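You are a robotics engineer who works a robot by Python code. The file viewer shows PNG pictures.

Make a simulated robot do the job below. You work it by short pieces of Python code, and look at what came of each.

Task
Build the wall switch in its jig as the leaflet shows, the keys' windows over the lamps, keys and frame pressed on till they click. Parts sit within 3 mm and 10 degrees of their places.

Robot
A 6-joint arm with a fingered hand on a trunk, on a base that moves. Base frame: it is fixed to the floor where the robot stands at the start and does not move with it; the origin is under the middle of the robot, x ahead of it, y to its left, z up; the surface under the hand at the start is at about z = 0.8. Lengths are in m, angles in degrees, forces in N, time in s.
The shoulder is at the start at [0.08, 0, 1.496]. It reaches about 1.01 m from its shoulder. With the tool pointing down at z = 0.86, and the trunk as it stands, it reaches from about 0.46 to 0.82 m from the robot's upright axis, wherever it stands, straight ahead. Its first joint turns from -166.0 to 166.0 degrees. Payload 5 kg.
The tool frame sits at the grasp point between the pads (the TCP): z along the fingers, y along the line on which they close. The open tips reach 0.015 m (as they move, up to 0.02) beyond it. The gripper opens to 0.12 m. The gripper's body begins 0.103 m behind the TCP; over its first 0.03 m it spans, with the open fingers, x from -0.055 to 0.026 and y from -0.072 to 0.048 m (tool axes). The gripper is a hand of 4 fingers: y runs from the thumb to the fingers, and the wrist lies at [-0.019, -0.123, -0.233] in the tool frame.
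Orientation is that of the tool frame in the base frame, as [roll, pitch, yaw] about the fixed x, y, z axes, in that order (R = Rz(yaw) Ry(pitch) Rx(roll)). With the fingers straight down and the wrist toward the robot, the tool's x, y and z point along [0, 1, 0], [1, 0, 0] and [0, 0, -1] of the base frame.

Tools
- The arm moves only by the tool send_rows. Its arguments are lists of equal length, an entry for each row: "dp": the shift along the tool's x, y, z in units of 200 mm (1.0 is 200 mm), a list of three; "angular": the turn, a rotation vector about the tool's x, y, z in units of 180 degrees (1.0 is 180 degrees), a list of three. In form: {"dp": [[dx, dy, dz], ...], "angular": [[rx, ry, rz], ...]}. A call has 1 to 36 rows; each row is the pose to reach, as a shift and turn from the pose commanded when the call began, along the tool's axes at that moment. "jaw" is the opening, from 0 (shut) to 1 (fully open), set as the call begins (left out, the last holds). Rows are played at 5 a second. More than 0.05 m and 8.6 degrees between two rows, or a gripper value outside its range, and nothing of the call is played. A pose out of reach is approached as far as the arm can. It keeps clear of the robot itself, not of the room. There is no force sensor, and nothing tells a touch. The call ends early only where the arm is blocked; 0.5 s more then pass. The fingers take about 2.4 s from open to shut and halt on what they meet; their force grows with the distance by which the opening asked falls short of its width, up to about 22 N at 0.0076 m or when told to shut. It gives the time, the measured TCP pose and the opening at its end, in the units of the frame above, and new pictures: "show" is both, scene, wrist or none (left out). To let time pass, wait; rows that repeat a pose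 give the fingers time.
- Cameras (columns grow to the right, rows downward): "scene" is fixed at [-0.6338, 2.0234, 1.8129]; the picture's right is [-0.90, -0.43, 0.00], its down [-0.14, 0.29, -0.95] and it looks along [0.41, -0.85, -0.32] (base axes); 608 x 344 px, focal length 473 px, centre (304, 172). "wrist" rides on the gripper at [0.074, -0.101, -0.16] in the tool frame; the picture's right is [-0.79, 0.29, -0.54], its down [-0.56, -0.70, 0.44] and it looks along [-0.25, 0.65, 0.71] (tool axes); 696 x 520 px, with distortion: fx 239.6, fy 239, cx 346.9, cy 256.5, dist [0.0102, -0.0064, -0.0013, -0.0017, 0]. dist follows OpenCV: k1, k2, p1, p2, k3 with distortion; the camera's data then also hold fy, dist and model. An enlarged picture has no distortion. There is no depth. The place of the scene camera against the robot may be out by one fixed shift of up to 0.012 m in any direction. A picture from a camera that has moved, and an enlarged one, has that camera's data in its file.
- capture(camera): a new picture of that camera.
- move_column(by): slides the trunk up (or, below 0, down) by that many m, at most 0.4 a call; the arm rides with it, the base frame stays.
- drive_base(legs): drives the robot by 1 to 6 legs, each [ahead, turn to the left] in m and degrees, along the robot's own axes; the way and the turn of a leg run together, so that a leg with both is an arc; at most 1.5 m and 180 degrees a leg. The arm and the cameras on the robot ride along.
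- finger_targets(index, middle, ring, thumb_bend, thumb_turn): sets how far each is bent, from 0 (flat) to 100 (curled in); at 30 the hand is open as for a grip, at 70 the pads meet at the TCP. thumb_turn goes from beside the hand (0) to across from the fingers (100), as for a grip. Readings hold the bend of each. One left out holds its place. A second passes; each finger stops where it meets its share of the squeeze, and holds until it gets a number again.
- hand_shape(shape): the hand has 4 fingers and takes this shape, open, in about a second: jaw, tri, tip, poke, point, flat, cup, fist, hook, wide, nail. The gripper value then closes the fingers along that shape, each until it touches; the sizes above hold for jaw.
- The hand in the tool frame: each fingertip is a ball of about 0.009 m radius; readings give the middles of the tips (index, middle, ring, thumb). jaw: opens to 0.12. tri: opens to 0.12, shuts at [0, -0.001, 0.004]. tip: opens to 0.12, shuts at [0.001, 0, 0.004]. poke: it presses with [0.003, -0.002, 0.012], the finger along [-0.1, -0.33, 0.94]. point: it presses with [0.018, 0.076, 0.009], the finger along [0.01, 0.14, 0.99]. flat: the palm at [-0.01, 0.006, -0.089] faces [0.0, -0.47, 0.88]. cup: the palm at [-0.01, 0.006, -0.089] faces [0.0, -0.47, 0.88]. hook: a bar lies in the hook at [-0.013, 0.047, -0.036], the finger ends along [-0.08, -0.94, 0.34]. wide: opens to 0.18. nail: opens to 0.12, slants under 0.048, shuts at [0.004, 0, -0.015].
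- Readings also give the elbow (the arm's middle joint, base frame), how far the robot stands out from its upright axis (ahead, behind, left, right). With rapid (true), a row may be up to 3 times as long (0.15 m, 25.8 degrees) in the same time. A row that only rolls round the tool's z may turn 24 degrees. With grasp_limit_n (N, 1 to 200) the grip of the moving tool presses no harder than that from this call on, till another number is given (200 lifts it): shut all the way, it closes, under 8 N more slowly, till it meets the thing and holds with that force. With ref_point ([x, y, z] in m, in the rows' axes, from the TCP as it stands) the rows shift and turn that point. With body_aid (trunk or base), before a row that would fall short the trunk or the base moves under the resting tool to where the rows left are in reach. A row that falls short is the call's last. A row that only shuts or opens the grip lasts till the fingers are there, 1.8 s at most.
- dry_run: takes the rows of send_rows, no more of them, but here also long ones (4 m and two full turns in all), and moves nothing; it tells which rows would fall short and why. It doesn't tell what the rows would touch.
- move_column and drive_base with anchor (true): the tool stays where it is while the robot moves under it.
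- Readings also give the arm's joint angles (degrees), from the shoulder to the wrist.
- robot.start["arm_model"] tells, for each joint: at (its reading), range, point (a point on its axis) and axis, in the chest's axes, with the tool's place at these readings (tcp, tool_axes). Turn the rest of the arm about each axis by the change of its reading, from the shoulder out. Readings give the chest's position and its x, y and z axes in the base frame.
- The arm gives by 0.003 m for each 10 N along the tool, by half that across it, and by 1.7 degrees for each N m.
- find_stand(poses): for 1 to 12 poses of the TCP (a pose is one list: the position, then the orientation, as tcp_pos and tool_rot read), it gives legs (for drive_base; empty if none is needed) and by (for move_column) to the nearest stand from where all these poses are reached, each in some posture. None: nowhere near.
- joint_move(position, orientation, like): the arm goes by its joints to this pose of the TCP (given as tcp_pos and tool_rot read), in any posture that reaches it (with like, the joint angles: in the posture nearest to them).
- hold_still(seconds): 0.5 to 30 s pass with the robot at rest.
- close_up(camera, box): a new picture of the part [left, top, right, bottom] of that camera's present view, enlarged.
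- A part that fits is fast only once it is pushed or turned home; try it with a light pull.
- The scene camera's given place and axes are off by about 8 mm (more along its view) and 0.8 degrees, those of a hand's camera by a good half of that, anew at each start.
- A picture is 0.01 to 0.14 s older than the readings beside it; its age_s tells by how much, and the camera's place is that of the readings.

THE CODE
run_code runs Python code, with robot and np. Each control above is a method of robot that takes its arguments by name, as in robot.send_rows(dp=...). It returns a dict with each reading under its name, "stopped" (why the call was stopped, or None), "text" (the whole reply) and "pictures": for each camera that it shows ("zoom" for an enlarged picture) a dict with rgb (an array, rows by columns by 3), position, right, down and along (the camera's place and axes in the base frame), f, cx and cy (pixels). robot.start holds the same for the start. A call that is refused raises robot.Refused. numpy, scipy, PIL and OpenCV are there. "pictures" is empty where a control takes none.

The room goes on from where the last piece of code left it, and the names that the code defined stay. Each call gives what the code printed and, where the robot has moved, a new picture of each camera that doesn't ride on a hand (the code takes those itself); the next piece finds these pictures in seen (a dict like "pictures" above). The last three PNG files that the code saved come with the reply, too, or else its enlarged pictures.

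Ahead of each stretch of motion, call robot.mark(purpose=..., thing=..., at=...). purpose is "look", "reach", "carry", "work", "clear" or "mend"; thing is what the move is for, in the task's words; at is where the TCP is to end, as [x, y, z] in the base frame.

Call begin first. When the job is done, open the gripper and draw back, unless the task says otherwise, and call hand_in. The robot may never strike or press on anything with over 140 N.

Request:
begin()

```text
The code runs in /workdir/runs/start0.
t: 0.0
tcp_pos: [0.7104, -0.078, 1.0232]
tool_rot: [-179.9, 0.0, 90.0]
finger_gap: 0.1196
shape: jaw
bend: [30.0, 30.0, 30.0, 30.0, 97.0]
fingertips: [[0.0077, 0.068, 0.0043], [-0.0137, 0.0687, 0.0053], [-0.0354, 0.0686, 0.0001], [-0.0004, -0.0691, 0.0019]]
joint angles: [10.8, 23.3, 0.0, 93.8, 6.6, -80.6, -9.8]
elbow: [0.2749, -0.039, 1.137]
trunk travel left (down, up): [-0.775, 0.065]
robot x, y, heading: [0.0032, 0.0011, -0.1]
stands out: [0.802, 0.296, 0.338, 0.338]
chest position: [-0.0002, 0.0, 1.4961]
chest axes: [[1.0, 0.0, -0.0001], [0.0, 1.0, 0.0], [0.0001, 0.0, 1.0]]
at 0 s; pictures: scene
```

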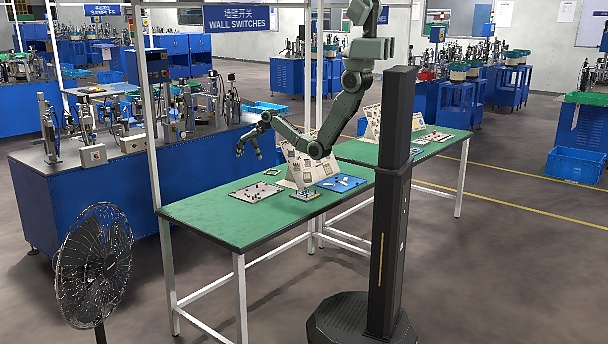

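```python
from PIL import Image
import cv2, json
print(robot.start.keys())
print({k:v for k,v in robot.start.items() if k not in('pictures','text')})
w=robot.capture(camera='wrist')
print(w['text'])
p=w['pictures']['wrist']; print({k:v for k,v in p.items() if k!='rgb'})
Image.fromarray(p['rgb']).save('w0.png')
z=robot.close_up(camera='scene',box=[215,125,385,221])
Image.fromarray(z['pictures']['zoom']['rgb']).save('z0.png')
print({k:v for k,v in z['pictures']['zoom'].items() if k!='rgb'}, z['pictures']['zoom']['rgb'].shape)
```

```text
dict_keys(['stopped', 'text', 't', 'tcp_pos', 'tool_rot', 'finger_gap', 'shape', 'bend', 'fingertips', 'joint angles', 'elbow', 'trunk travel left (down, up)', 'robot x, y, heading', 'stands out', 'chest position', 'chest axes', 'pictures', 'arm_model'])
{'stopped': None, 't': 0.0, 'tcp_pos': [0.7104, -0.078, 1.0232], 'tool_rot': [-179.9, 0.0, 90.0], 'finger_gap': 0.1196, 'shape': 'jaw', 'bend': [30.0, 30.0, 30.0, 30.0, 97.0], 'fingertips': [[0.0077, 0.068, 0.0043], [-0.0137, 0.0687, 0.0053], [-0.0354, 0.0686, 0.0001], [-0.0004, -0.0691, 0.0019]], 'joint angles': [10.8, 23.3, 0.0, 93.8, 6.6, -80.6, -9.8], 'elbow': [0.2749, -0.039, 1.137], 'trunk travel left (down, up)': [-0.775, 0.065], 'robot x, y, heading': [0.0032, 0.0011, -0.1], 'stands out': [0.802, 0.296, 0.338, 0.338], 'chest position': [-0.0002, 0.0, 1.4961], 'chest axes': [[1.0, 0.0, -0.0001], [0.0, 1.0, 0.0], [0.0001, 0.0, 1.0]], 'arm_model': {'at': [10.83, 23.27, 0.0, 93.8, 6.58, -80.62, -9.76], 'range': [[-164.0, 164.0], [-66.0, 124.0], [0.0, 0.0], [2.0, 147.0], [-164.0, 164.0], [-115.0, 115.0], [-172.0, 172.0]], 'point': [[0.0799, 0.0001, 0.1051], [0.0799, 0.0, 0.0001], [0.1273, -0.009, -0.1121], [0.2728, -0.0369, -0.3586], [0.3852, -0.0584, -0.3436], [0.5873, -0.0971, -0.2384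], [0.6295, -0.0971, -0.2943]], 'axis': [[0.0001, 0.0, -1.0], [-0.1879, -0.9822, 0.0], [0.0, 0.0, 0.0], [-0.1879, -0.9822, 0.0], [0.8745, -0.1673, 0.4552], [-0.1355, -0.9855, -0.102], [0.6019, -0.0001, -0.7986]], 'slides': [False, False, False, False, False, False, False], 'tcp': [0.7103, -0.0777, -0.4714], 'tool_axes': [[0.0001, 1.0, -0.0001], [1.0, -0.0001, 0.0001], [0.0001, -0.0001, -1.0]]}}
taken
{'position': array([ 0.6087, -0.0027,  1.1849]), 'right': array([ 0.2889, -0.7891,  0.542 ]), 'down': array([-0.6995, -0.5605, -0.4432]), 'along': array([ 0.6536, -0.2511, -0.714 ]), 'f': 239.6, 'cx': 346.9, 'cy': 256.5, 'fy': 239.0, 'dist': array([ 0.0102, -0.0064, -0.0013, -0.0017,  0.    ]), 'model': 'radial', 'age_s': 0.046}
{'position': array([-0.6338,  2.0234,  1.8129]), 'right': array([-0.902 , -0.4318,  0.    ]), 'down': array([-0.1393,  0.2909, -0.9466]), 'along': array([ 0.4087, -0.8538, -0.3225]), 'f': 1690.1, 'cx': 318.3, 'cy': 168.4, 'age_s': 0.065} (344, 608, 3)
at 0 s; pictures: w0.png, z0.png
```

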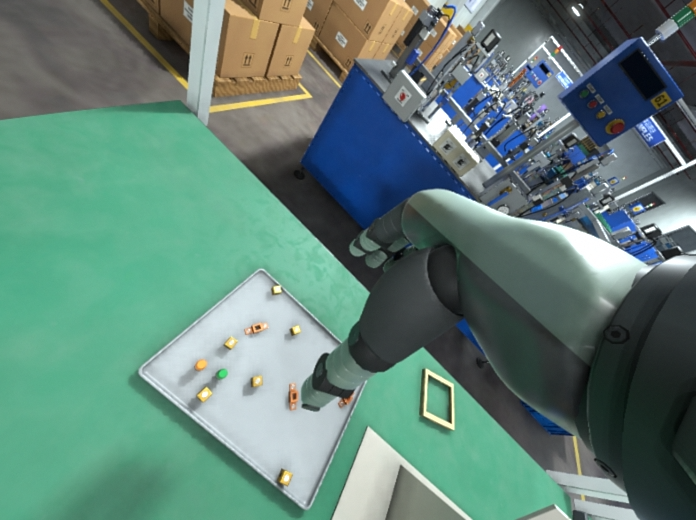

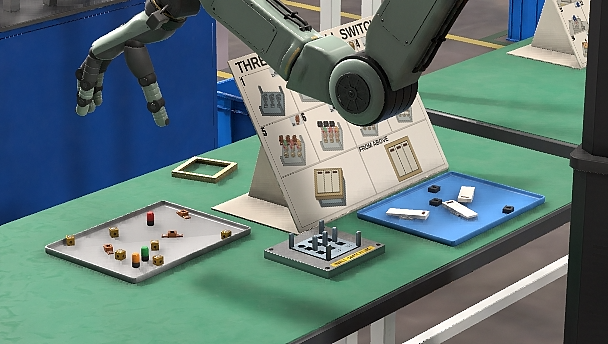

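```python
def zoom(cam,box,name,scale=1):
    z=robot.close_up(camera=cam,box=box)['pictures']['zoom']
    im=Image.fromarray(z['rgb'])
    if scale!=1: im=im.resize((int(im.width*scale),int(im.height*scale)),Image.LANCZOS)
    im.save(name)
    return z
z1=zoom('scene',[272,130,352,194],'z1.png',2)
z2=zoom('scene',[284,170,374,208],'z2.png',2)
z3=zoom('scene',[222,165,292,208],'z3.png',2)
for z in (z1,z2,z3): print(z['rgb'].shape,z['f'],z['cx'],z['cy'])
```

```text
(344, 608, 3) 2540.0 261.0 225.8
(344, 608, 3) 3192.4 135.1 57.2
(344, 608, 3) 3780.5 680.0 56.0
at 0 s; pictures: z1.png, z2.png, z3.png
```

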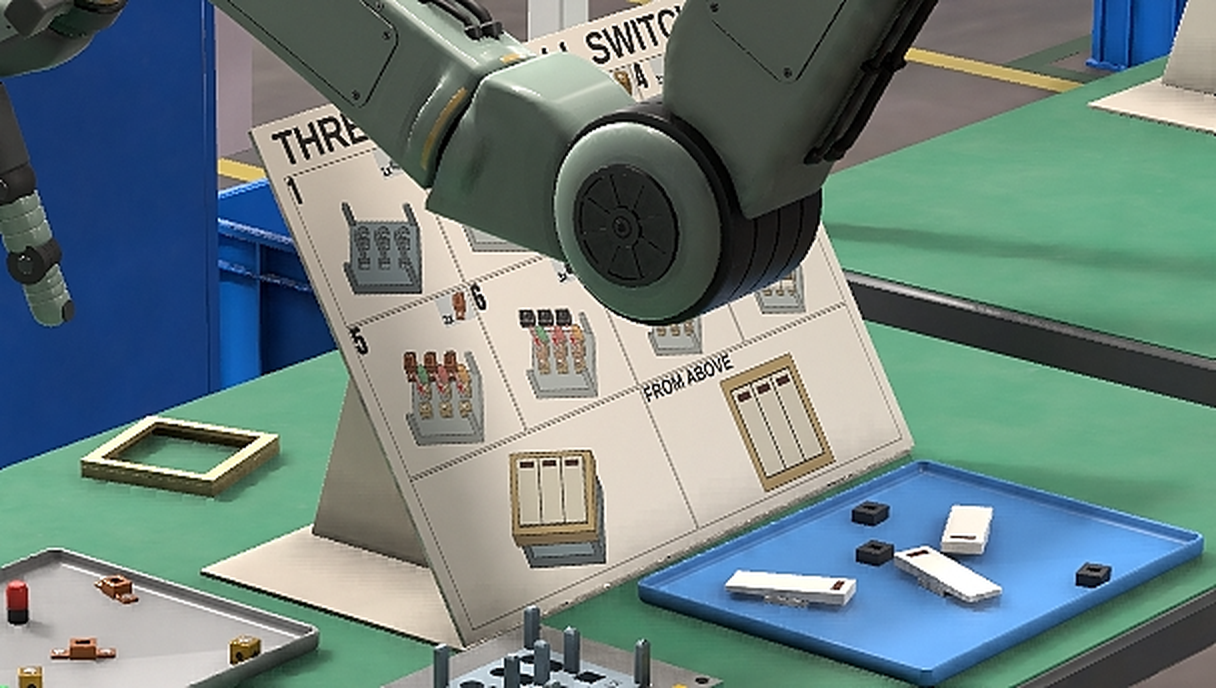

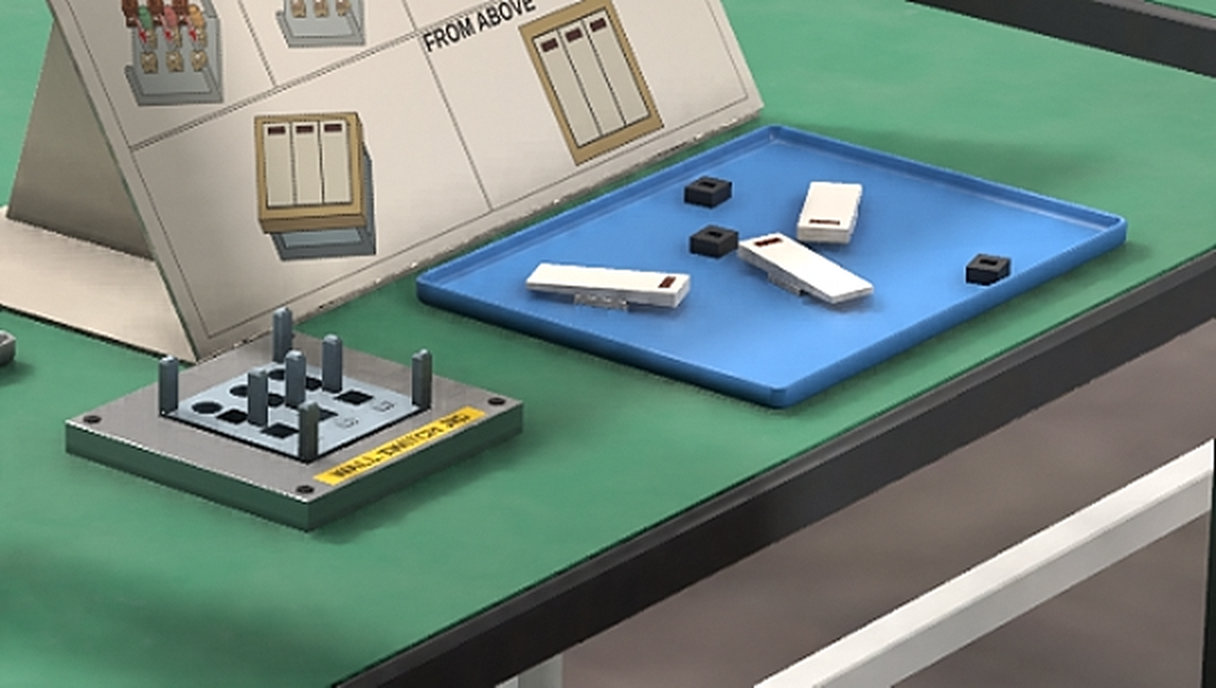

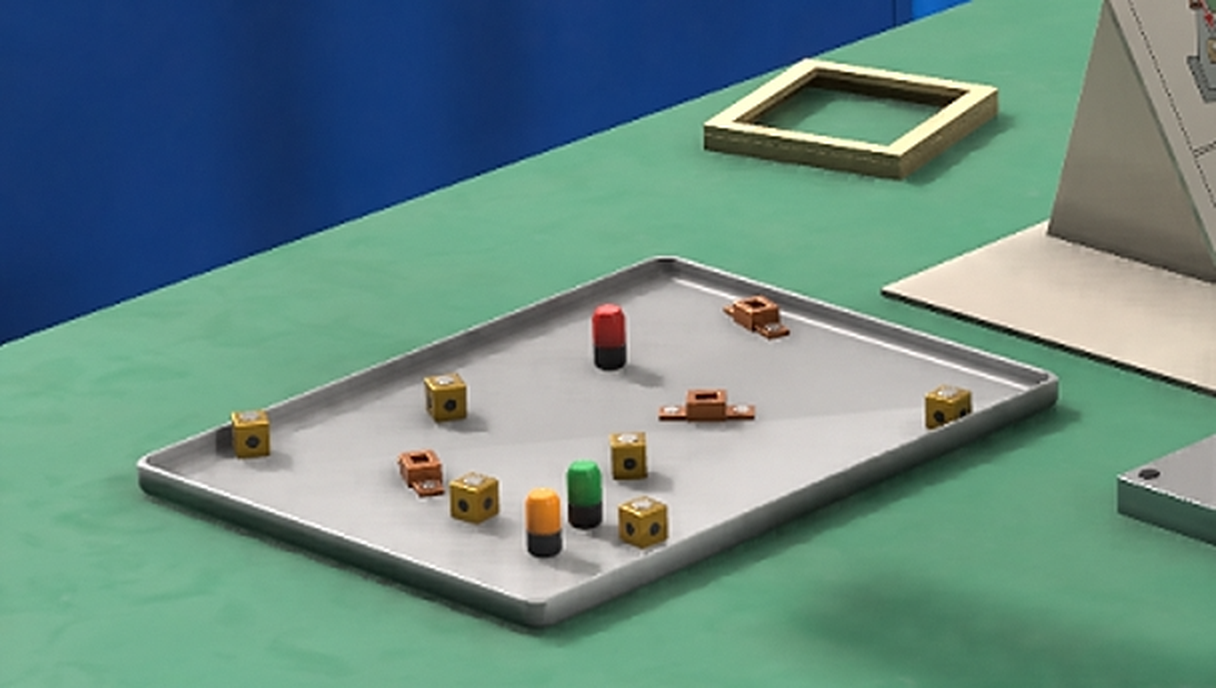

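```python
from scipy.spatial.transform import Rotation as Rot
def ray(p,u,v):
    fy=p.get('fy',p['f'])
    if 'dist' in p and p['dist'] is not None and np.any(p['dist']):
        K=np.array([[p['f'],0,p['cx']],[0,fy,p['cy']],[0,0,1.]])
        x,y=cv2.undistortPoints(np.array([[[u,v]]],float),K,np.array(p['dist']))[0,0]
    else:
        x=(u-p['cx'])/p['f']; y=(v-p['cy'])/fy
    d=np.array(p['along'])+x*np.array(p['right'])+y*np.array(p['down'])
    return np.array(p['position']),d/np.linalg.norm(d)
def onz(p,u,v,z):
    o,d=ray(p,u,v); return o+d*(z-o[2])/d[2]
def proj(p,X):
    X=np.atleast_2d(X)-np.array(p['position'])
    c=np.stack([X@p['right'],X@p['down'],X@p['along']],1)
    fy=p.get('fy',p['f'])
    K=np.array([[p['f'],0,p['cx']],[0,fy,p['cy']],[0,0,1.]])
    D=np.array(p['dist']) if 'dist' in p else np.zeros(5)
    return cv2.projectPoints(c,np.zeros(3),np.zeros(3),K,D)[0][:,0]
np.set_printoptions(precision=4,suppress=True,linewidth=150)
for n,(z,u,v,h) in dict(jigL=(z2,66,452,.8),jigF=(z2,308,530,.8),jigR=(z2,523,430,.8),leafL=(z2,195,362,.8),leafR=(z2,764,108,.8),
   btL=(z2,418,300,.8),btF=(z2,780,408,.8),btR=(z2,1126,240,.8),btB=(z2,772,127,.81),
   gtL=(z3,140,490,.8),gtF=(z3,540,628,.8),gtR=(z3,1058,402,.8),gtB=(z3,664,258,.81),frame=(z3,903,179,.8),frameL=(z3,704,148,.8),frameR=(z3,998,110,.8),
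   red=(z3,610,364,.803),green=(z3,585,523,.803),orange=(z3,545,551,.803),foot=(z3,882,293,.8)).items():
    print(n,onz(z,u/2,v/2,h))
w0=p
for n,(u,v) in dict(gtL=(262,270),gtF=(140,372),gtR=(305,510),orange=(203,368),green=(224,376),foot=(368,428)).items(): print(n,onz(w0,u,v,.805))
```

```text
jigL [ 0.5358 -0.2186  0.8   ]
jigF [ 0.4059 -0.1848  0.8   ]
jigR [ 0.3704 -0.3259  0.8   ]
leafL [ 0.5334 -0.338   0.8   ]
leafR [ 0.4343 -0.7722  0.8   ]
btL [ 0.4768 -0.4518  0.8   ]
btF [ 0.2802 -0.3977  0.8   ]
btR [ 0.2126 -0.6667  0.8   ]
btB [ 0.4098 -0.7196  0.81  ]
gtL [ 0.8651 -0.0844  0.8   ]
gtF [ 0.6667 -0.0362  0.8   ]
gtR [ 0.6066 -0.3067  0.8   ]
gtB [ 0.8054 -0.3558  0.81  ]
frame [ 0.7804 -0.5024  0.8   ]
frameL [ 0.8725 -0.5009  0.8   ]
frameR [ 0.7867 -0.5955  0.8   ]
red [ 0.774  -0.2622  0.803 ]
green [ 0.6992 -0.1201  0.803 ]
orange [ 0.6982 -0.0912  0.803 ]
foot [ 0.7231 -0.3816  0.8   ]
gtL [ 0.8177 -0.0043  0.805 ]
gtF [0.6275 0.0396 0.805 ]
gtR [ 0.5675 -0.2136  0.805 ]
orange [ 0.6563 -0.0152  0.805 ]
green [ 0.6581 -0.0429  0.805 ]
foot [ 0.6773 -0.282   0.805 ]
at 0 s; pictures: none, as the robot has not moved
```

```python
a1=zoom('wrist',[170,300,310,420],'a1.png',1.5)
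a2=zoom('wrist',[250,350,380,500],'a2.png',1.5)
a3=zoom('wrist',[380,350,500,450],'a3.png',1.5)
for z in (a1,a2,a3): print(z['rgb'].shape,z['f'],z['cx'],z['cy'],z['along'])
```

```text
(517, 696, 3) 1030.9 804.7 -187.4 [ 0.6536 -0.2511 -0.714 ]
(517, 696, 3) 822.0 456.1 -321.0 [ 0.6536 -0.2511 -0.714 ]
(517, 696, 3) 1230.8 -132.1 -482.0 [ 0.6536 -0.2511 -0.714 ]
at 0 s; pictures: a1.png, a2.png, a3.png
```

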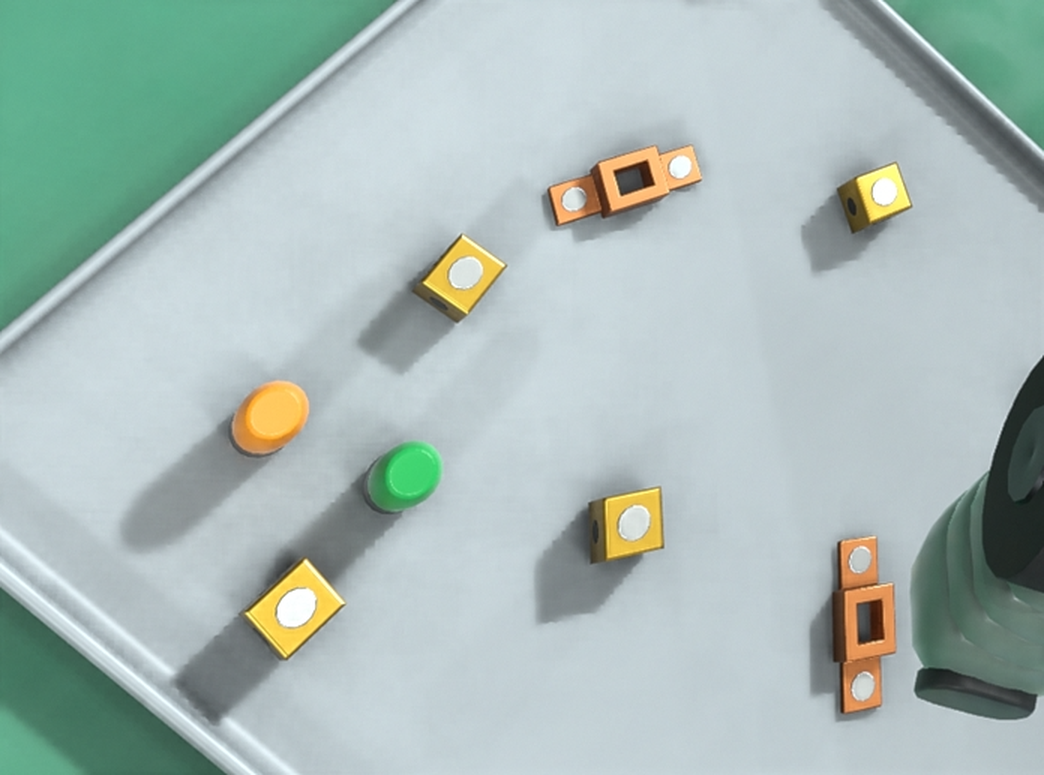

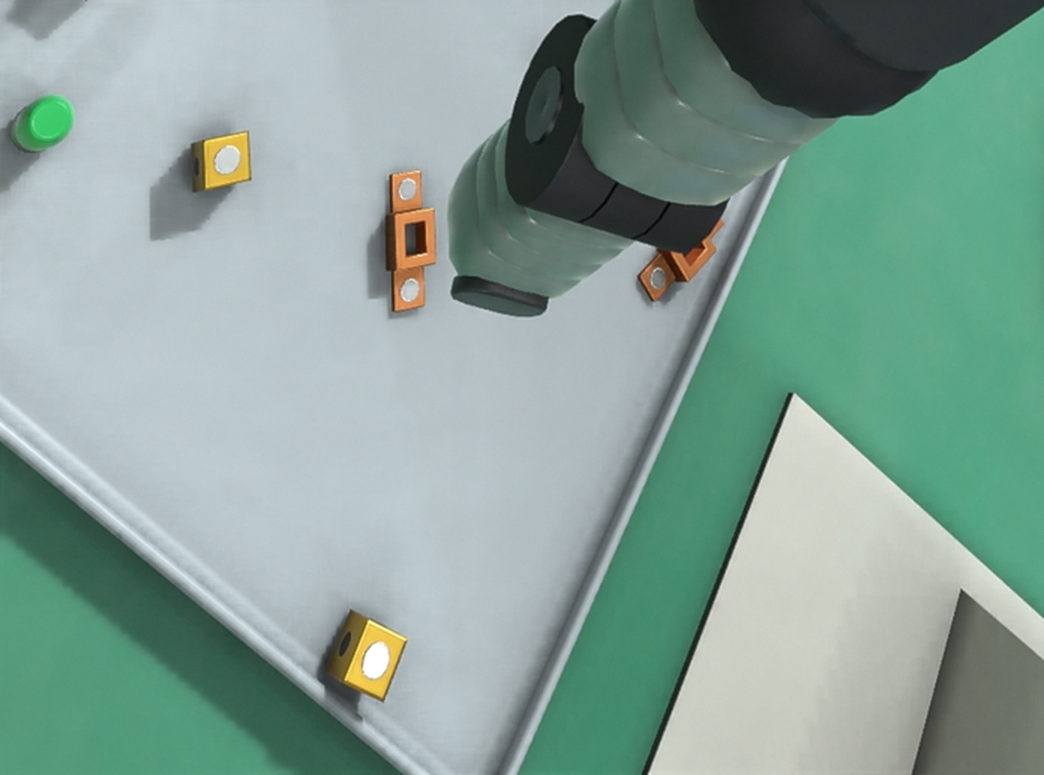

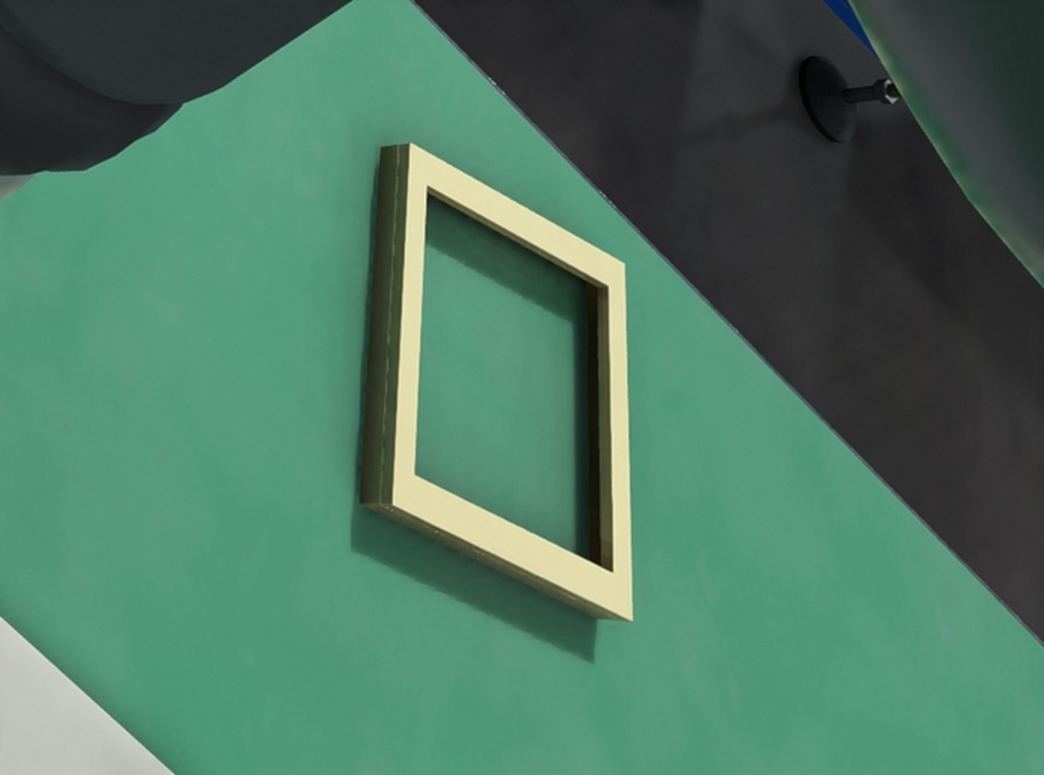

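```python
from scipy.optimize import least_squares
AM=robot.start['arm_model']
def fk(q,full=False):
    R=np.eye(3);t=np.zeros(3);pts=[]
    for i in range(7):
        p_=np.array(AM['point'][i]);a=np.array(AM['axis'][i])
        pts.append(R@p_+t)
        if np.linalg.norm(a)<.5: continue
        Ri=Rot.from_rotvec(a/np.linalg.norm(a)*np.radians(q[i]-AM['at'][i])).as_matrix()
        t=R@(p_-Ri@p_)+t;R=R@Ri
    T=R@np.array(AM['tcp'])+t; Rt=R@np.array(AM['tool_axes']).T
    return (T,Rt,pts) if full else (T,Rt)
def Rdown(yaw):  # yaw: heading of tool y in base, 0 = straight ahead
    return Rot.from_euler('xyz',[180,0,90+yaw],degrees=True).as_matrix()
def ik(P,R,base=(0,0,0),chz=1.496,q0=None):
    Rb=Rot.from_euler('z',base[2],degrees=True).as_matrix()
    Pc=Rb.T@(np.array(P)-np.array([base[0],base[1],chz]));Rc=Rb.T@R
    idx=[0,1,3,4,5,6]
    q0=np.array(AM['at'] if q0 is None else q0,float)
    lo=np.array(AM['range'])[idx,0];hi=np.array(AM['range'])[idx,1]
    def f(x):
        q=np.zeros(7);q[idx]=x;T,Rt=fk(q)
        return np.r_[(T-Pc)*1000,Rot.from_matrix(Rt@Rc.T).as_rotvec()*300]
    s=least_squares(f,np.clip(q0[idx],lo+.1,hi-.1),bounds=(lo,hi))
    q=np.zeros(7);q[idx]=s.x
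    el=Rb@fk(q,True)[2][3]+np.array([base[0],base[1],chz])
    return q,np.linalg.norm(s.fun),el
print('frame',[onz(a3,u/1.5,v/1.5,.815) for u,v in [(410,144),(625,264),(633,620),(392,505)]])
for base,chz in [((0,0,0),1.496),((0,0,0),1.40),((-.05,0,0),1.40),((-.1,0,0),1.35),((-.1,0,0),1.3),((0,0,0),1.56)]:
    print(base,chz)
    for n,P,yaw in [('jig',(.41,-.19,.83),-13),('jig hi',(.41,-.19,.93),-13),('jig+90',(.41,-.19,.83),77),('jig-90',(.41,-.19,.83),-103),('far',(.79,-.03,.81),0),('far45',(.79,-.03,.81),45),('blue',(.23,-.52,.81),-60),('blue-13',(.33,-.45,.81),-13),('frame',(.78,-.45,.81),-13)]:
        q,e,el=ik(P,Rdown(yaw),base,chz); print('  ',n,np.round(q),round(e,1),np.round(el,2))
```

```text
frame [array([ 0.8178, -0.3879,  0.815 ]), array([ 0.8217, -0.4734,  0.815 ]), array([ 0.737 , -0.4761,  0.815 ]), array([ 0.733 , -0.3906,  0.815 ])]
(0, 0, 0) 1.496
   jig [ 41. -15.   0. 106.  19. -59. -33.] 0.0 [0.03 0.04 1.09]
   jig hi [ 41. -14.   0. 122.  17. -76. -28.] 0.0 [0.03 0.04 1.09]
   jig+90 [  44.   10.    0.   80.   33. -108. -116.] 0.0 [ 0.16 -0.08  1.1 ]
   jig-90 [ 11.  -5.   0.  97. -37. -93.  90.] 0.0 [ 0.08 -0.    1.09]
   far [  5.  39.   0.  28.   6. -31.  -9.] 0.0 [ 0.37 -0.02  1.21]
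   far45 [ 11.  49.   0.  12.  43. -44. -83.] 35.0 [ 0.41 -0.06  1.26]
   blue [ 80.   8.   0.  80.  15. -53. -26.] 0.0 [ 0.1  -0.09  1.1 ]
   blue-13 [ 74.  12.   0.  74.  34. -70. -69.] 0.0 [ 0.11 -0.12  1.11]
   frame [ 37.  51.   0.  12.  28. -24. -44.] 94.6 [ 0.35 -0.2   1.27]
(0, 0, 0) 1.4
   jig [ 41. -14.   0. 122.  17. -75. -28.] 0.0 [0.03 0.04 1.  ]
   jig hi [ 41.  -8.   0. 135.  17. -93. -22.] 0.0 [0.06 0.01 0.99]
   jig+90 [  43.    8.    0.   95.   36. -115. -106.] 32.0 [ 0.15 -0.07  1.  ]
   jig-90 [  11.   -4.    0.  113.  -39. -106.   80.] 0.0 [ 0.09 -0.    0.99]
   far [  5.  32.   0.  59.   4. -54.  -6.] 0.0 [ 0.33 -0.02  1.08]
   far45 [ 12.  48.   0.  30.  35. -60. -70.] 0.0 [ 0.4  -0.07  1.15]
   blue [ 80.   7.   0.  96.  13. -69. -21.] 0.0 [ 0.09 -0.09  1.  ]
   blue-13 [ 74.  11.   0.  91.  32. -83. -59.] 0.0 [ 0.11 -0.11  1.01]
   frame [ 37.  57.   0.  12.  24. -33. -39.] 50.4 [ 0.37 -0.22  1.21]
(-0.05, 0, 0) 1.4
   jig [ 35.  -8.   0. 117.  14. -74. -22.] 0.0 [0.01 0.01 0.99]
   jig hi [ 35.  -3.   0. 130.  13. -92. -18.] 0.0 [ 0.04 -0.01  0.99]
   jig+90 [  40.   15.    0.   88.   37. -115. -104.] 12.3 [ 0.14 -0.09  1.02]
   jig-90 [  10.    3.    0.  105.  -39. -106.   82.] 0.0 [ 0.09 -0.01  1.  ]
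   far [  4.  44.   0.  38.   4. -45.  -6.] 0.0 [ 0.34 -0.02  1.13]
   far45 [ 10.  57.   0.  12.  39. -50. -75.] 27.9 [ 0.39 -0.07  1.21]
   blue [ 74.   9.   0.  94.   9. -67. -15.] 0.0 [ 0.06 -0.1   1.  ]
   blue-13 [ 68.  14.   0.  88.  30. -80. -55.] 0.0 [ 0.08 -0.12  1.01]
   frame [ 34.  58.   0.  12.  21. -30. -35.] 82.7 [ 0.33 -0.21  1.22]
(-0.1, 0, 0) 1.35
   jig [ 31.  -0.   0. 118.  11. -82. -16.] 0.0 [ 0.01 -0.02  0.94]
   jig hi [ 31.   7.   0. 128.  11. -99. -13.] 0.0 [ 0.06 -0.04  0.95]
   jig+90 [  36.   22.    0.   85.   39. -115.  -98.] 22.8 [ 0.13 -0.11  0.99]
   jig-90 [   9.   11.    0.  103.  -40. -112.   78.] 0.0 [ 0.1  -0.02  0.96]
   far [  4.  60.   0.  12.   4. -35.  -7.] 2.9 [ 0.35 -0.03  1.18]
   far45 [ 10.  61.   0.  12.  37. -51. -72.] 46.9 [ 0.35 -0.06  1.19]
   blue [ 68.  12.   0.  98.   5. -74.  -8.] 0.0 [ 0.03 -0.12  0.96]
   blue-13 [ 63.  18.   0.  90.  28. -83. -47.] 0.0 [ 0.05 -0.14  0.97]
   frame [ 32.  62.   0.  12.  18. -31. -30.] 98.0 [ 0.3  -0.2   1.19]
(-0.1, 0, 0) 1.3
   jig [ 31.   3.   0. 123.  11. -90. -14.] 0.0 [ 0.03 -0.03  0.9 ]
   jig hi [  31.   12.    0.  132.   11. -108.  -11.] 0.0 [ 0.09 -0.06  0.91]
   jig+90 [  36.   22.    0.   91.   41. -115.  -93.] 53.6 [ 0.13 -0.11  0.94]
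   jig-90 [   9.   13.    0.  108.  -42. -115.   73.] 12.8 [ 0.11 -0.02  0.91]
   far [  4.  53.   0.  35.   3. -52.  -5.] 0.0 [ 0.33 -0.03  1.09]
   far45 [ 10.  65.   0.  12.  35. -55. -69.] 32.2 [ 0.36 -0.07  1.16]
   blue [ 68.  15.   0. 104.   5. -82.  -7.] 0.0 [ 0.03 -0.13  0.92]
   blue-13 [ 63.  20.   0.  96.  27. -90. -43.] 0.0 [ 0.06 -0.15  0.93]
   frame [ 33.  65.   0.  12.  17. -35. -28.] 82.1 [ 0.31 -0.21  1.16]
(0, 0, 0) 1.56
   jig [ 41. -13.   0.  94.  22. -50. -38.] 0.0 [0.04 0.04 1.15]
   jig hi [ 41. -15.   0. 112.  18. -65. -31.] 0.0 [0.03 0.04 1.16]
   jig+90 [  44.   12.    0.   66.   31.  -98. -122.] 0.0 [ 0.17 -0.09  1.17]
   jig-90 [ 11.  -3.   0.  85. -37. -84.  97.] 0.0 [ 0.09 -0.    1.15]
   far [  5.  43.   0.  12.   8. -16. -11.] 31.4 [ 0.38 -0.02  1.29]
   far45 [ 10.  45.   0.  12.  46. -38. -87.] 68.9 [ 0.39 -0.06  1.3 ]
   blue [ 80.  10.   0.  65.  18. -42. -30.] 0.0 [ 0.1  -0.11  1.17]
   blue-13 [ 74.  15.   0.  58.  38. -59. -77.] 0.0 [ 0.12 -0.14  1.18]
   frame [ 36.  47.   0.  12.  31. -20. -47.] 129.3 [ 0.34 -0.19  1.31]
at 0 s; pictures: none, as the robot has not moved
```

```python
S={k:robot.start[k] for k in robot.start if k not in('pictures','arm_model')}
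def Rof(r): return Rot.from_euler('xyz',r['tool_rot'],degrees=True).as_matrix()
def rel(P0,R0,P,R):
    return (R0.T@(np.array(P)-P0)/0.2).tolist(),(Rot.from_matrix(R0.T@R).as_rotvec()/np.pi).tolist()
def dry(poses):
    P0=np.array(S['tcp_pos']);R0=Rof(S)
    rows=[rel(P0,R0,P,R) for P,R in poses]
    r=robot.dry_run(dp=[a for a,b in rows],angular=[b for a,b in rows]); return r
for P,yaw in [((.41,-.19,.83),-13),((.38,-.19,.83),-13),((.41,-.19,.93),-13),((.41,-.19,.83),-103),((.41,-.19,.83),77),((.46,-.19,.83),-13),((.23,-.52,.81),-60)]:
    print(P,yaw,dry([((P[0],P[1],1.0),Rdown(yaw)),(P,Rdown(yaw))])['text'])
def eul(R): return Rot.from_matrix(R).as_euler('xyz',degrees=True).tolist()
print(robot.find_stand(poses=[list(P)+eul(Rdown(y)) for P,y in [((.38,-.19,.83),-13),((.38,-.19,.93),-13),((.79,-.03,.81),0),((.23,-.52,.81),-60)]])['text'])
print(robot.find_stand(poses=[list(P)+eul(Rdown(y)) for P,y in [((.38,-.19,.83),-13),((.38,-.19,.93),-13),((.79,-.03,.81),0),((.23,-.52,.81),-60),((.78,-.43,.81),0)]])['text'])
```

```text
(0.41, -0.19, 0.83) -13 every row is in reach
fingertips at the last pose, as now bent (base frame): [[0.478, -0.197, 0.827], [0.474, -0.219, 0.826], [0.469, -0.24, 0.831], [0.343, -0.174, 0.829]]
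(0.38, -0.19, 0.83) -13 every row is in reach
fingertips at the last pose, as now bent (base frame): [[0.448, -0.197, 0.827], [0.444, -0.219, 0.826], [0.439, -0.24, 0.831], [0.313, -0.174, 0.828]]
(0.41, -0.19, 0.93) -13 every row is in reach
fingertips at the last pose, as now bent (base frame): [[0.478, -0.197, 0.927], [0.474, -0.219, 0.926], [0.469, -0.24, 0.931], [0.343, -0.174, 0.929]]
(0.41, -0.19, 0.83) -103 every row is in reach
fingertips at the last pose, as now bent (base frame): [[0.403, -0.258, 0.827], [0.381, -0.254, 0.826], [0.36, -0.249, 0.831], [0.426, -0.122, 0.829]]
(0.41, -0.19, 0.83) 77 would fall short: row 1, 2 (row 1: joint 5 at its end (1 is at the shoulder); short by 0.082 m and 20.0 degrees; another posture of the arm reaches the last pose; with body_aid the robot looks for a place from which the rows are in reach)
fingertips at the last pose, as now bent (base frame): [[0.418, -0.122, 0.827], [0.439, -0.126, 0.826], [0.461, -0.131, 0.831], [0.395, -0.257, 0.829]]
(0.46, -0.19, 0.83) -13 every row is in reach
fingertips at the last pose, as now bent (base frame): [[0.528, -0.197, 0.827], [0.524, -0.219, 0.826], [0.519, -0.24, 0.831], [0.393, -0.174, 0.829]]
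(0.23, -0.52, 0.81) -60 every row is in reach
fingertips at the last pose, as now bent (base frame): [[0.271, -0.575, 0.806], [0.253, -0.586, 0.805], [0.234, -0.597, 0.81], [0.196, -0.46, 0.808]]
legs: [[0.15, 0.0]]
by: -0.1
legs: [[0.0, -33.7], [0.2704, 0.0], [0.0, 33.7]]
by: 0.0
at 0 s; pictures: scene
```

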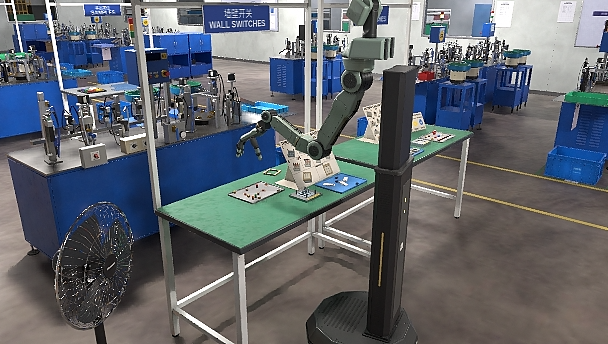

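```python
# leaflet's left edge from scene zoom (with crude shift correction)
sh=np.array([-0.042,0.082,0])
BL=onz(z2,195/2,362/2,.8);BR=onz(z2,764/2,108/2,.8)
ex=(BR-BL)/np.linalg.norm(BR-BL)
o,d=ray(z1,250/2,130/2); t=(BL-o)@ex/(d@ex); TL=o+d*t
print('BL',BL+sh,'BR',BR+sh,'TL',TL+sh,'ex',ex,np.degrees(np.arctan2(ex[1],ex[0]))+90)
from scipy.spatial.transform import Slerp
from scipy.interpolate import CubicSpline, PchipInterpolator
CMD={'P':np.array(S['tcp_pos']),'R':Rof(S)}   # commanded pose, as I track it
LOG=[]
def upd(r):
    for k in r:
        if k not in('pictures',): S[k]=r[k]
    LOG.append({k:r[k] for k in r if k!='pictures'})
def brief(r=None):
    r=r or S
    print('t',r['t'],'pos',r['tcp_pos'],'rot',r['tool_rot'],'gap',r['finger_gap'],'stopped',r['stopped'],'cmd',CMD['P'].round(4))
def send(poses,**kw):
    rows=[rel(CMD['P'],CMD['R'],P,R) for P,R in poses]
    r=robot.send_rows(dp=[a for a,b in rows],angular=[b for a,b in rows],**kw)
    upd(r); CMD['P']=np.array(poses[-1][0],float);CMD['R']=poses[-1][1]
    if r['stopped']: print('STOPPED',r['text'])
    return r
def path(wps,step=0.04,astep=7.5,ease=True,start=None):
    """smooth rows through waypoints [(P,R)...] from the commanded pose"""
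    pts=[start or (CMD['P'],CMD['R'])]+list(wps)
    Ps=np.array([p_[0] for p_ in pts],float);Rs=Rot.from_matrix([p_[1] for p_ in pts])
    seg=[max(np.linalg.norm(Ps[i+1]-Ps[i])/step,np.degrees((Rs[i].inv()*Rs[i+1]).magnitude())/astep,1e-3) for i in range(len(pts)-1)]
    s=np.r_[0,np.cumsum(seg)]
    fp=PchipInterpolator(s,Ps);sl=Slerp(s,Rs)
    n=max(1,int(np.ceil(s[-1])))
    while True:
        if ease and n>=3:
            w_=np.ones(n);w_[0]=.55;w_[-1]=.45
            u=np.cumsum(w_)/w_.sum()*s[-1]
        else: u=np.arange(1,n+1)/n*s[-1]
        u=np.minimum(u,s[-1])
        P=np.vstack([Ps[0],fp(u)]);R=sl(np.r_[0,u])
        dm=np.linalg.norm(np.diff(P,axis=0),axis=1).max();am=np.degrees((R[:-1].inv()*R[1:]).magnitude()).max()
        if dm<=min(step*1.15,0.048) and am<=min(astep*1.1,8.4): break
        n+=1
    return [(P[i+1],R[i+1].as_matrix()) for i in range(n)]
def dryp(poses):
    rows=[rel(CMD['P'],CMD['R'],P,R) for P,R in poses]
    return robot.dry_run(dp=[a for a,b in rows],angular=[b for a,b in rows])['text']
rows=path([((0.50,-0.10,1.03),Rdown(-25)),((0.33,-0.26,0.99),Rdown(-75))])
print(len(rows),dryp(rows))
for P,R in rows[::2]: print(P,np.round(ik(P,R)[0]),ik(P,R)[2])
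```

```text
BL [ 0.4914 -0.256   0.8   ] BR [ 0.3923 -0.6902  0.8   ] TL [ 0.638  -0.2895  1.0723] ex [-0.2224 -0.9749  0.    ] -12.851939343202616
13 would fall short: row 11 (row 11: the arm would meet the robot's body; short by 0.011 m and 2.0 degrees; another posture of the arm reaches the last pose; with body_aid the robot looks for a place from which the rows are in reach)
fingertips at the last pose, as now bent (base frame): [[0.355, -0.323, 0.987], [0.334, -0.33, 0.985], [0.313, -0.336, 0.99], [0.312, -0.193, 0.988]]
[ 0.6854 -0.0783  1.0251] [ 11.  20.   0.  99.   5. -83.  -7.] [ 0.252  -0.0329  1.1266]
[ 0.5997 -0.084   1.029 ] [ 11.   9.   0. 116.  -1. -88.   1.] [ 0.18   -0.0196  1.1001]
[ 0.5248 -0.0949  1.03  ] [ 12.  -0.   0. 127.  -6. -91.   8.] [ 0.1153 -0.0075  1.0888]
[ 0.4622 -0.1136  1.0283] [ 13.  -8.   0. 135. -13. -92.  17.] [0.0621 0.004  1.0876]
[ 0.4062 -0.1539  1.0191] [ 18. -14.   0. 138. -18. -92.  26.] [0.0234 0.018  1.0915]
[ 0.3584 -0.2113  1.0037] [ 28. -16.   0. 137. -21. -90.  31.] [0.0121 0.0357 1.0944]
[ 0.33 -0.26  0.99] [ 36. -15.   0. 134. -22. -89.  33.] [0.0243 0.0408 1.093 ]
at 0 s; pictures: scene
```

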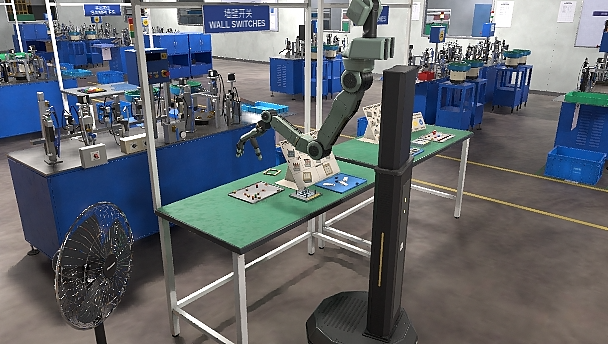

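```python
rows=path([((0.51,-0.11,1.02),Rdown(-25)),((0.36,-0.26,0.96),Rdown(-75))])
t=dryp(rows);print(len(rows),t)
PICS={}
def shot(name,save=True):
    p=robot.capture(camera='wrist')['pictures']['wrist']
    p['tcp']=np.array(S['tcp_pos']);p['R']=Rof(S);p['cmdP']=CMD['P'].copy();p['cmdR']=CMD['R'].copy()
    PICS[name]=p
    if save: Image.fromarray(p['rgb']).save(name+'.png')
    return p
def wz(box,name,scale=1.5,save=True):
    z=robot.close_up(camera='wrist',box=[int(round(b)) for b in box])['pictures']['zoom']
    z['tcp']=np.array(S['tcp_pos']);z['R']=Rof(S);z['cmdP']=CMD['P'].copy();z['cmdR']=CMD['R'].copy();z['scale']=scale
    PICS[name]=z
    if save:
        im=Image.fromarray(z['rgb']); im.resize((int(im.width*scale),int(im.height*scale)),Image.LANCZOS).save(name+'.png')
    return z
# keep 6x tiles of the start view of the grey tray and frame
for nm,bx in dict(s_a=[180,325,296,412],s_b=[220,275,336,362],s_c=[250,360,366,447],s_d=[240,430,356,517],s_f=[380,355,496,442]).items(): wz(bx,nm,save=False)
shot('s',False)
if t.startswith('every'):
    robot.mark(purpose='look',thing='leaflet and jig',at=[0.36,-0.26,0.96])
    r=send(rows);brief()
    shot('L')
```

```text
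13 every row is in reach
fingertips at the last pose, as now bent (base frame): [[0.385, -0.323, 0.957], [0.364, -0.33, 0.956], [0.343, -0.336, 0.961], [0.342, -0.193, 0.959]]
t 3.1 pos [0.3612, -0.2612, 0.9596] rot [-179.9, -0.2, 14.9] gap 0.1197 stopped None cmd [ 0.36 -0.26  0.96]
at 3 s; pictures: scene, L.png
```

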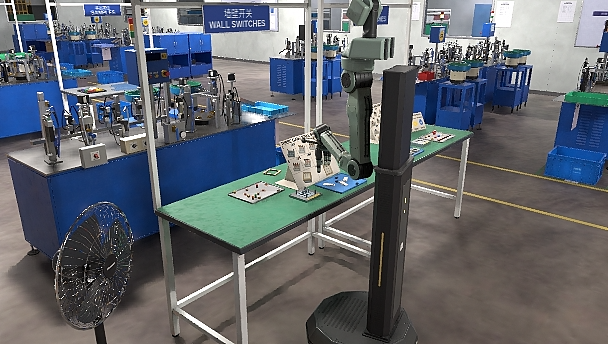

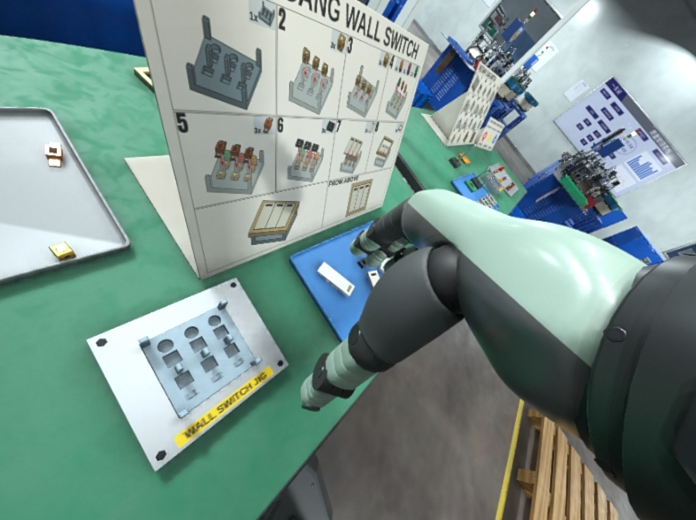

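```python
wz([165,0,345,125],'L1');wz([325,15,435,125],'L2');wz([170,105,340,215],'L3')
```

```text
at 3 s; pictures: L1.png, L2.png, L3.png
```

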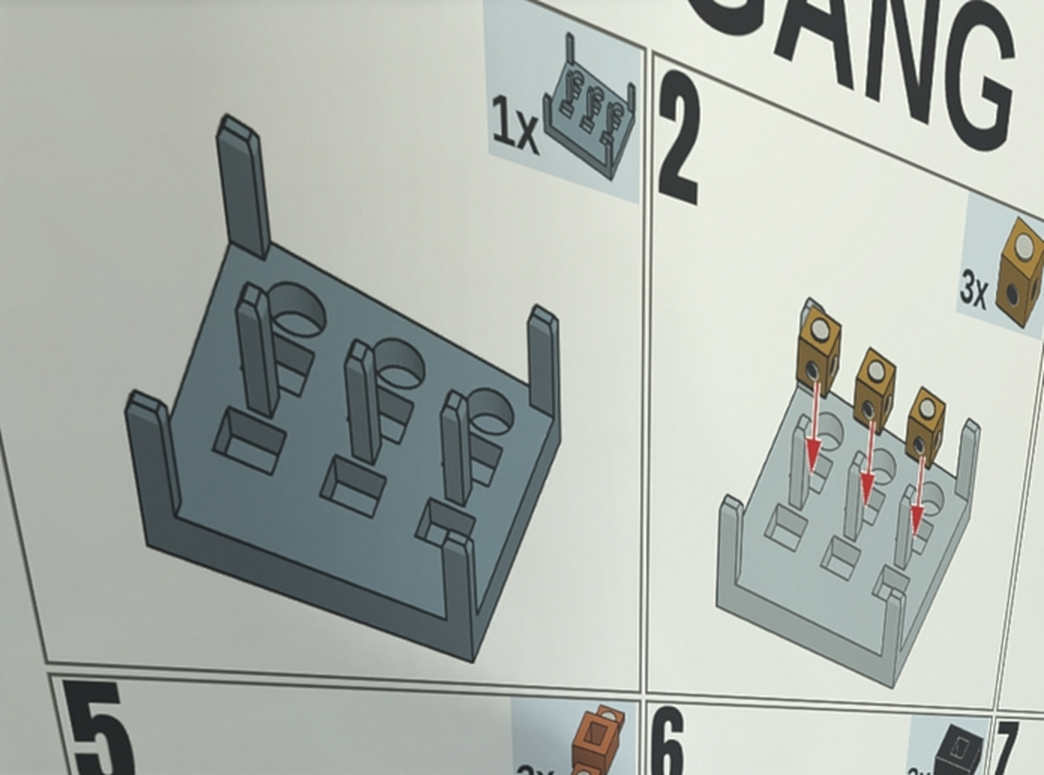

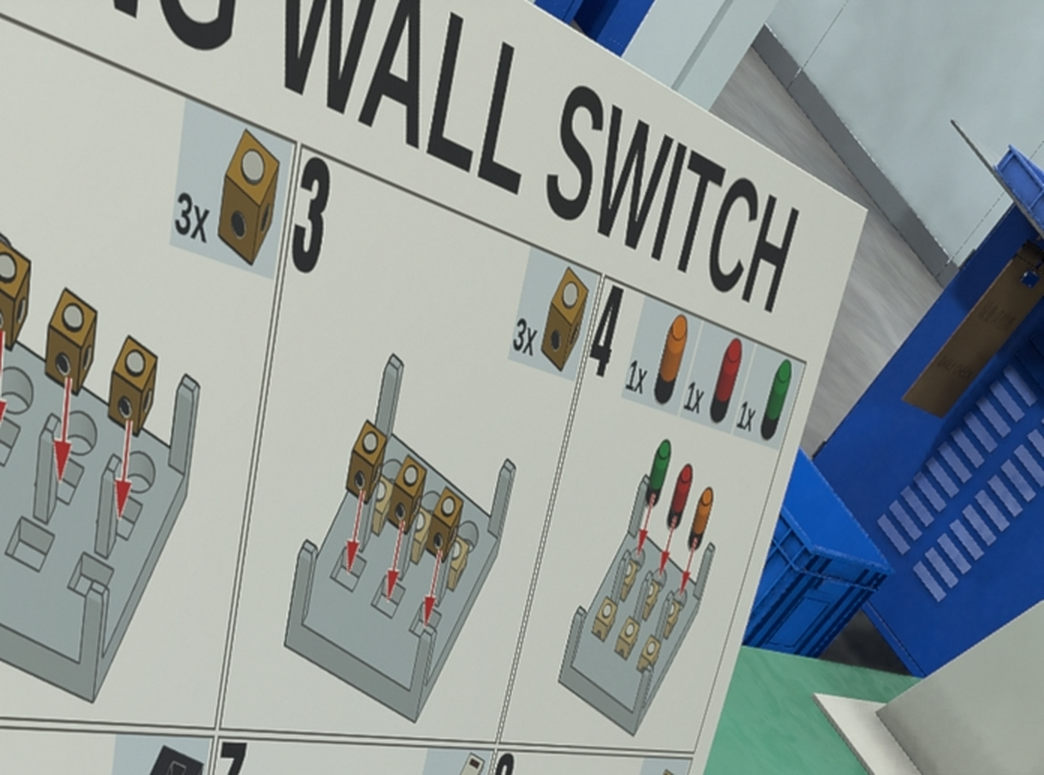

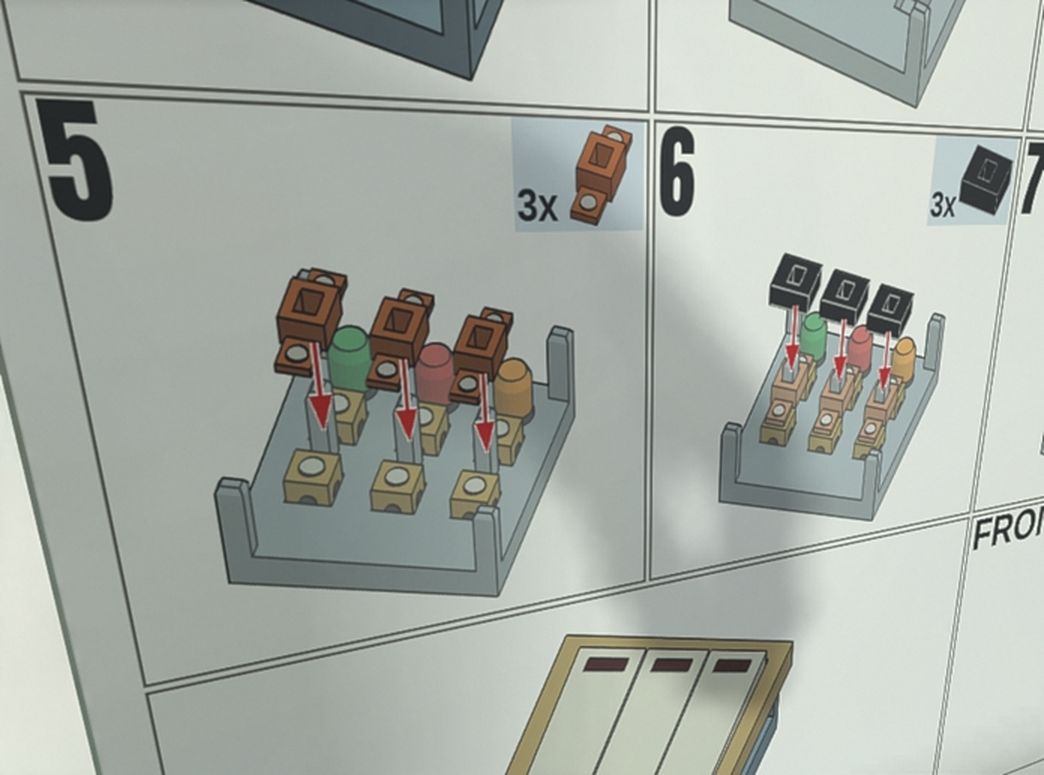

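```python
wz([315,110,415,225],'L4');wz([130,295,275,425],'J1');wz([230,180,330,255],'L5')
```

```text
at 3 s; pictures: L4.png, J1.png, L5.png
```

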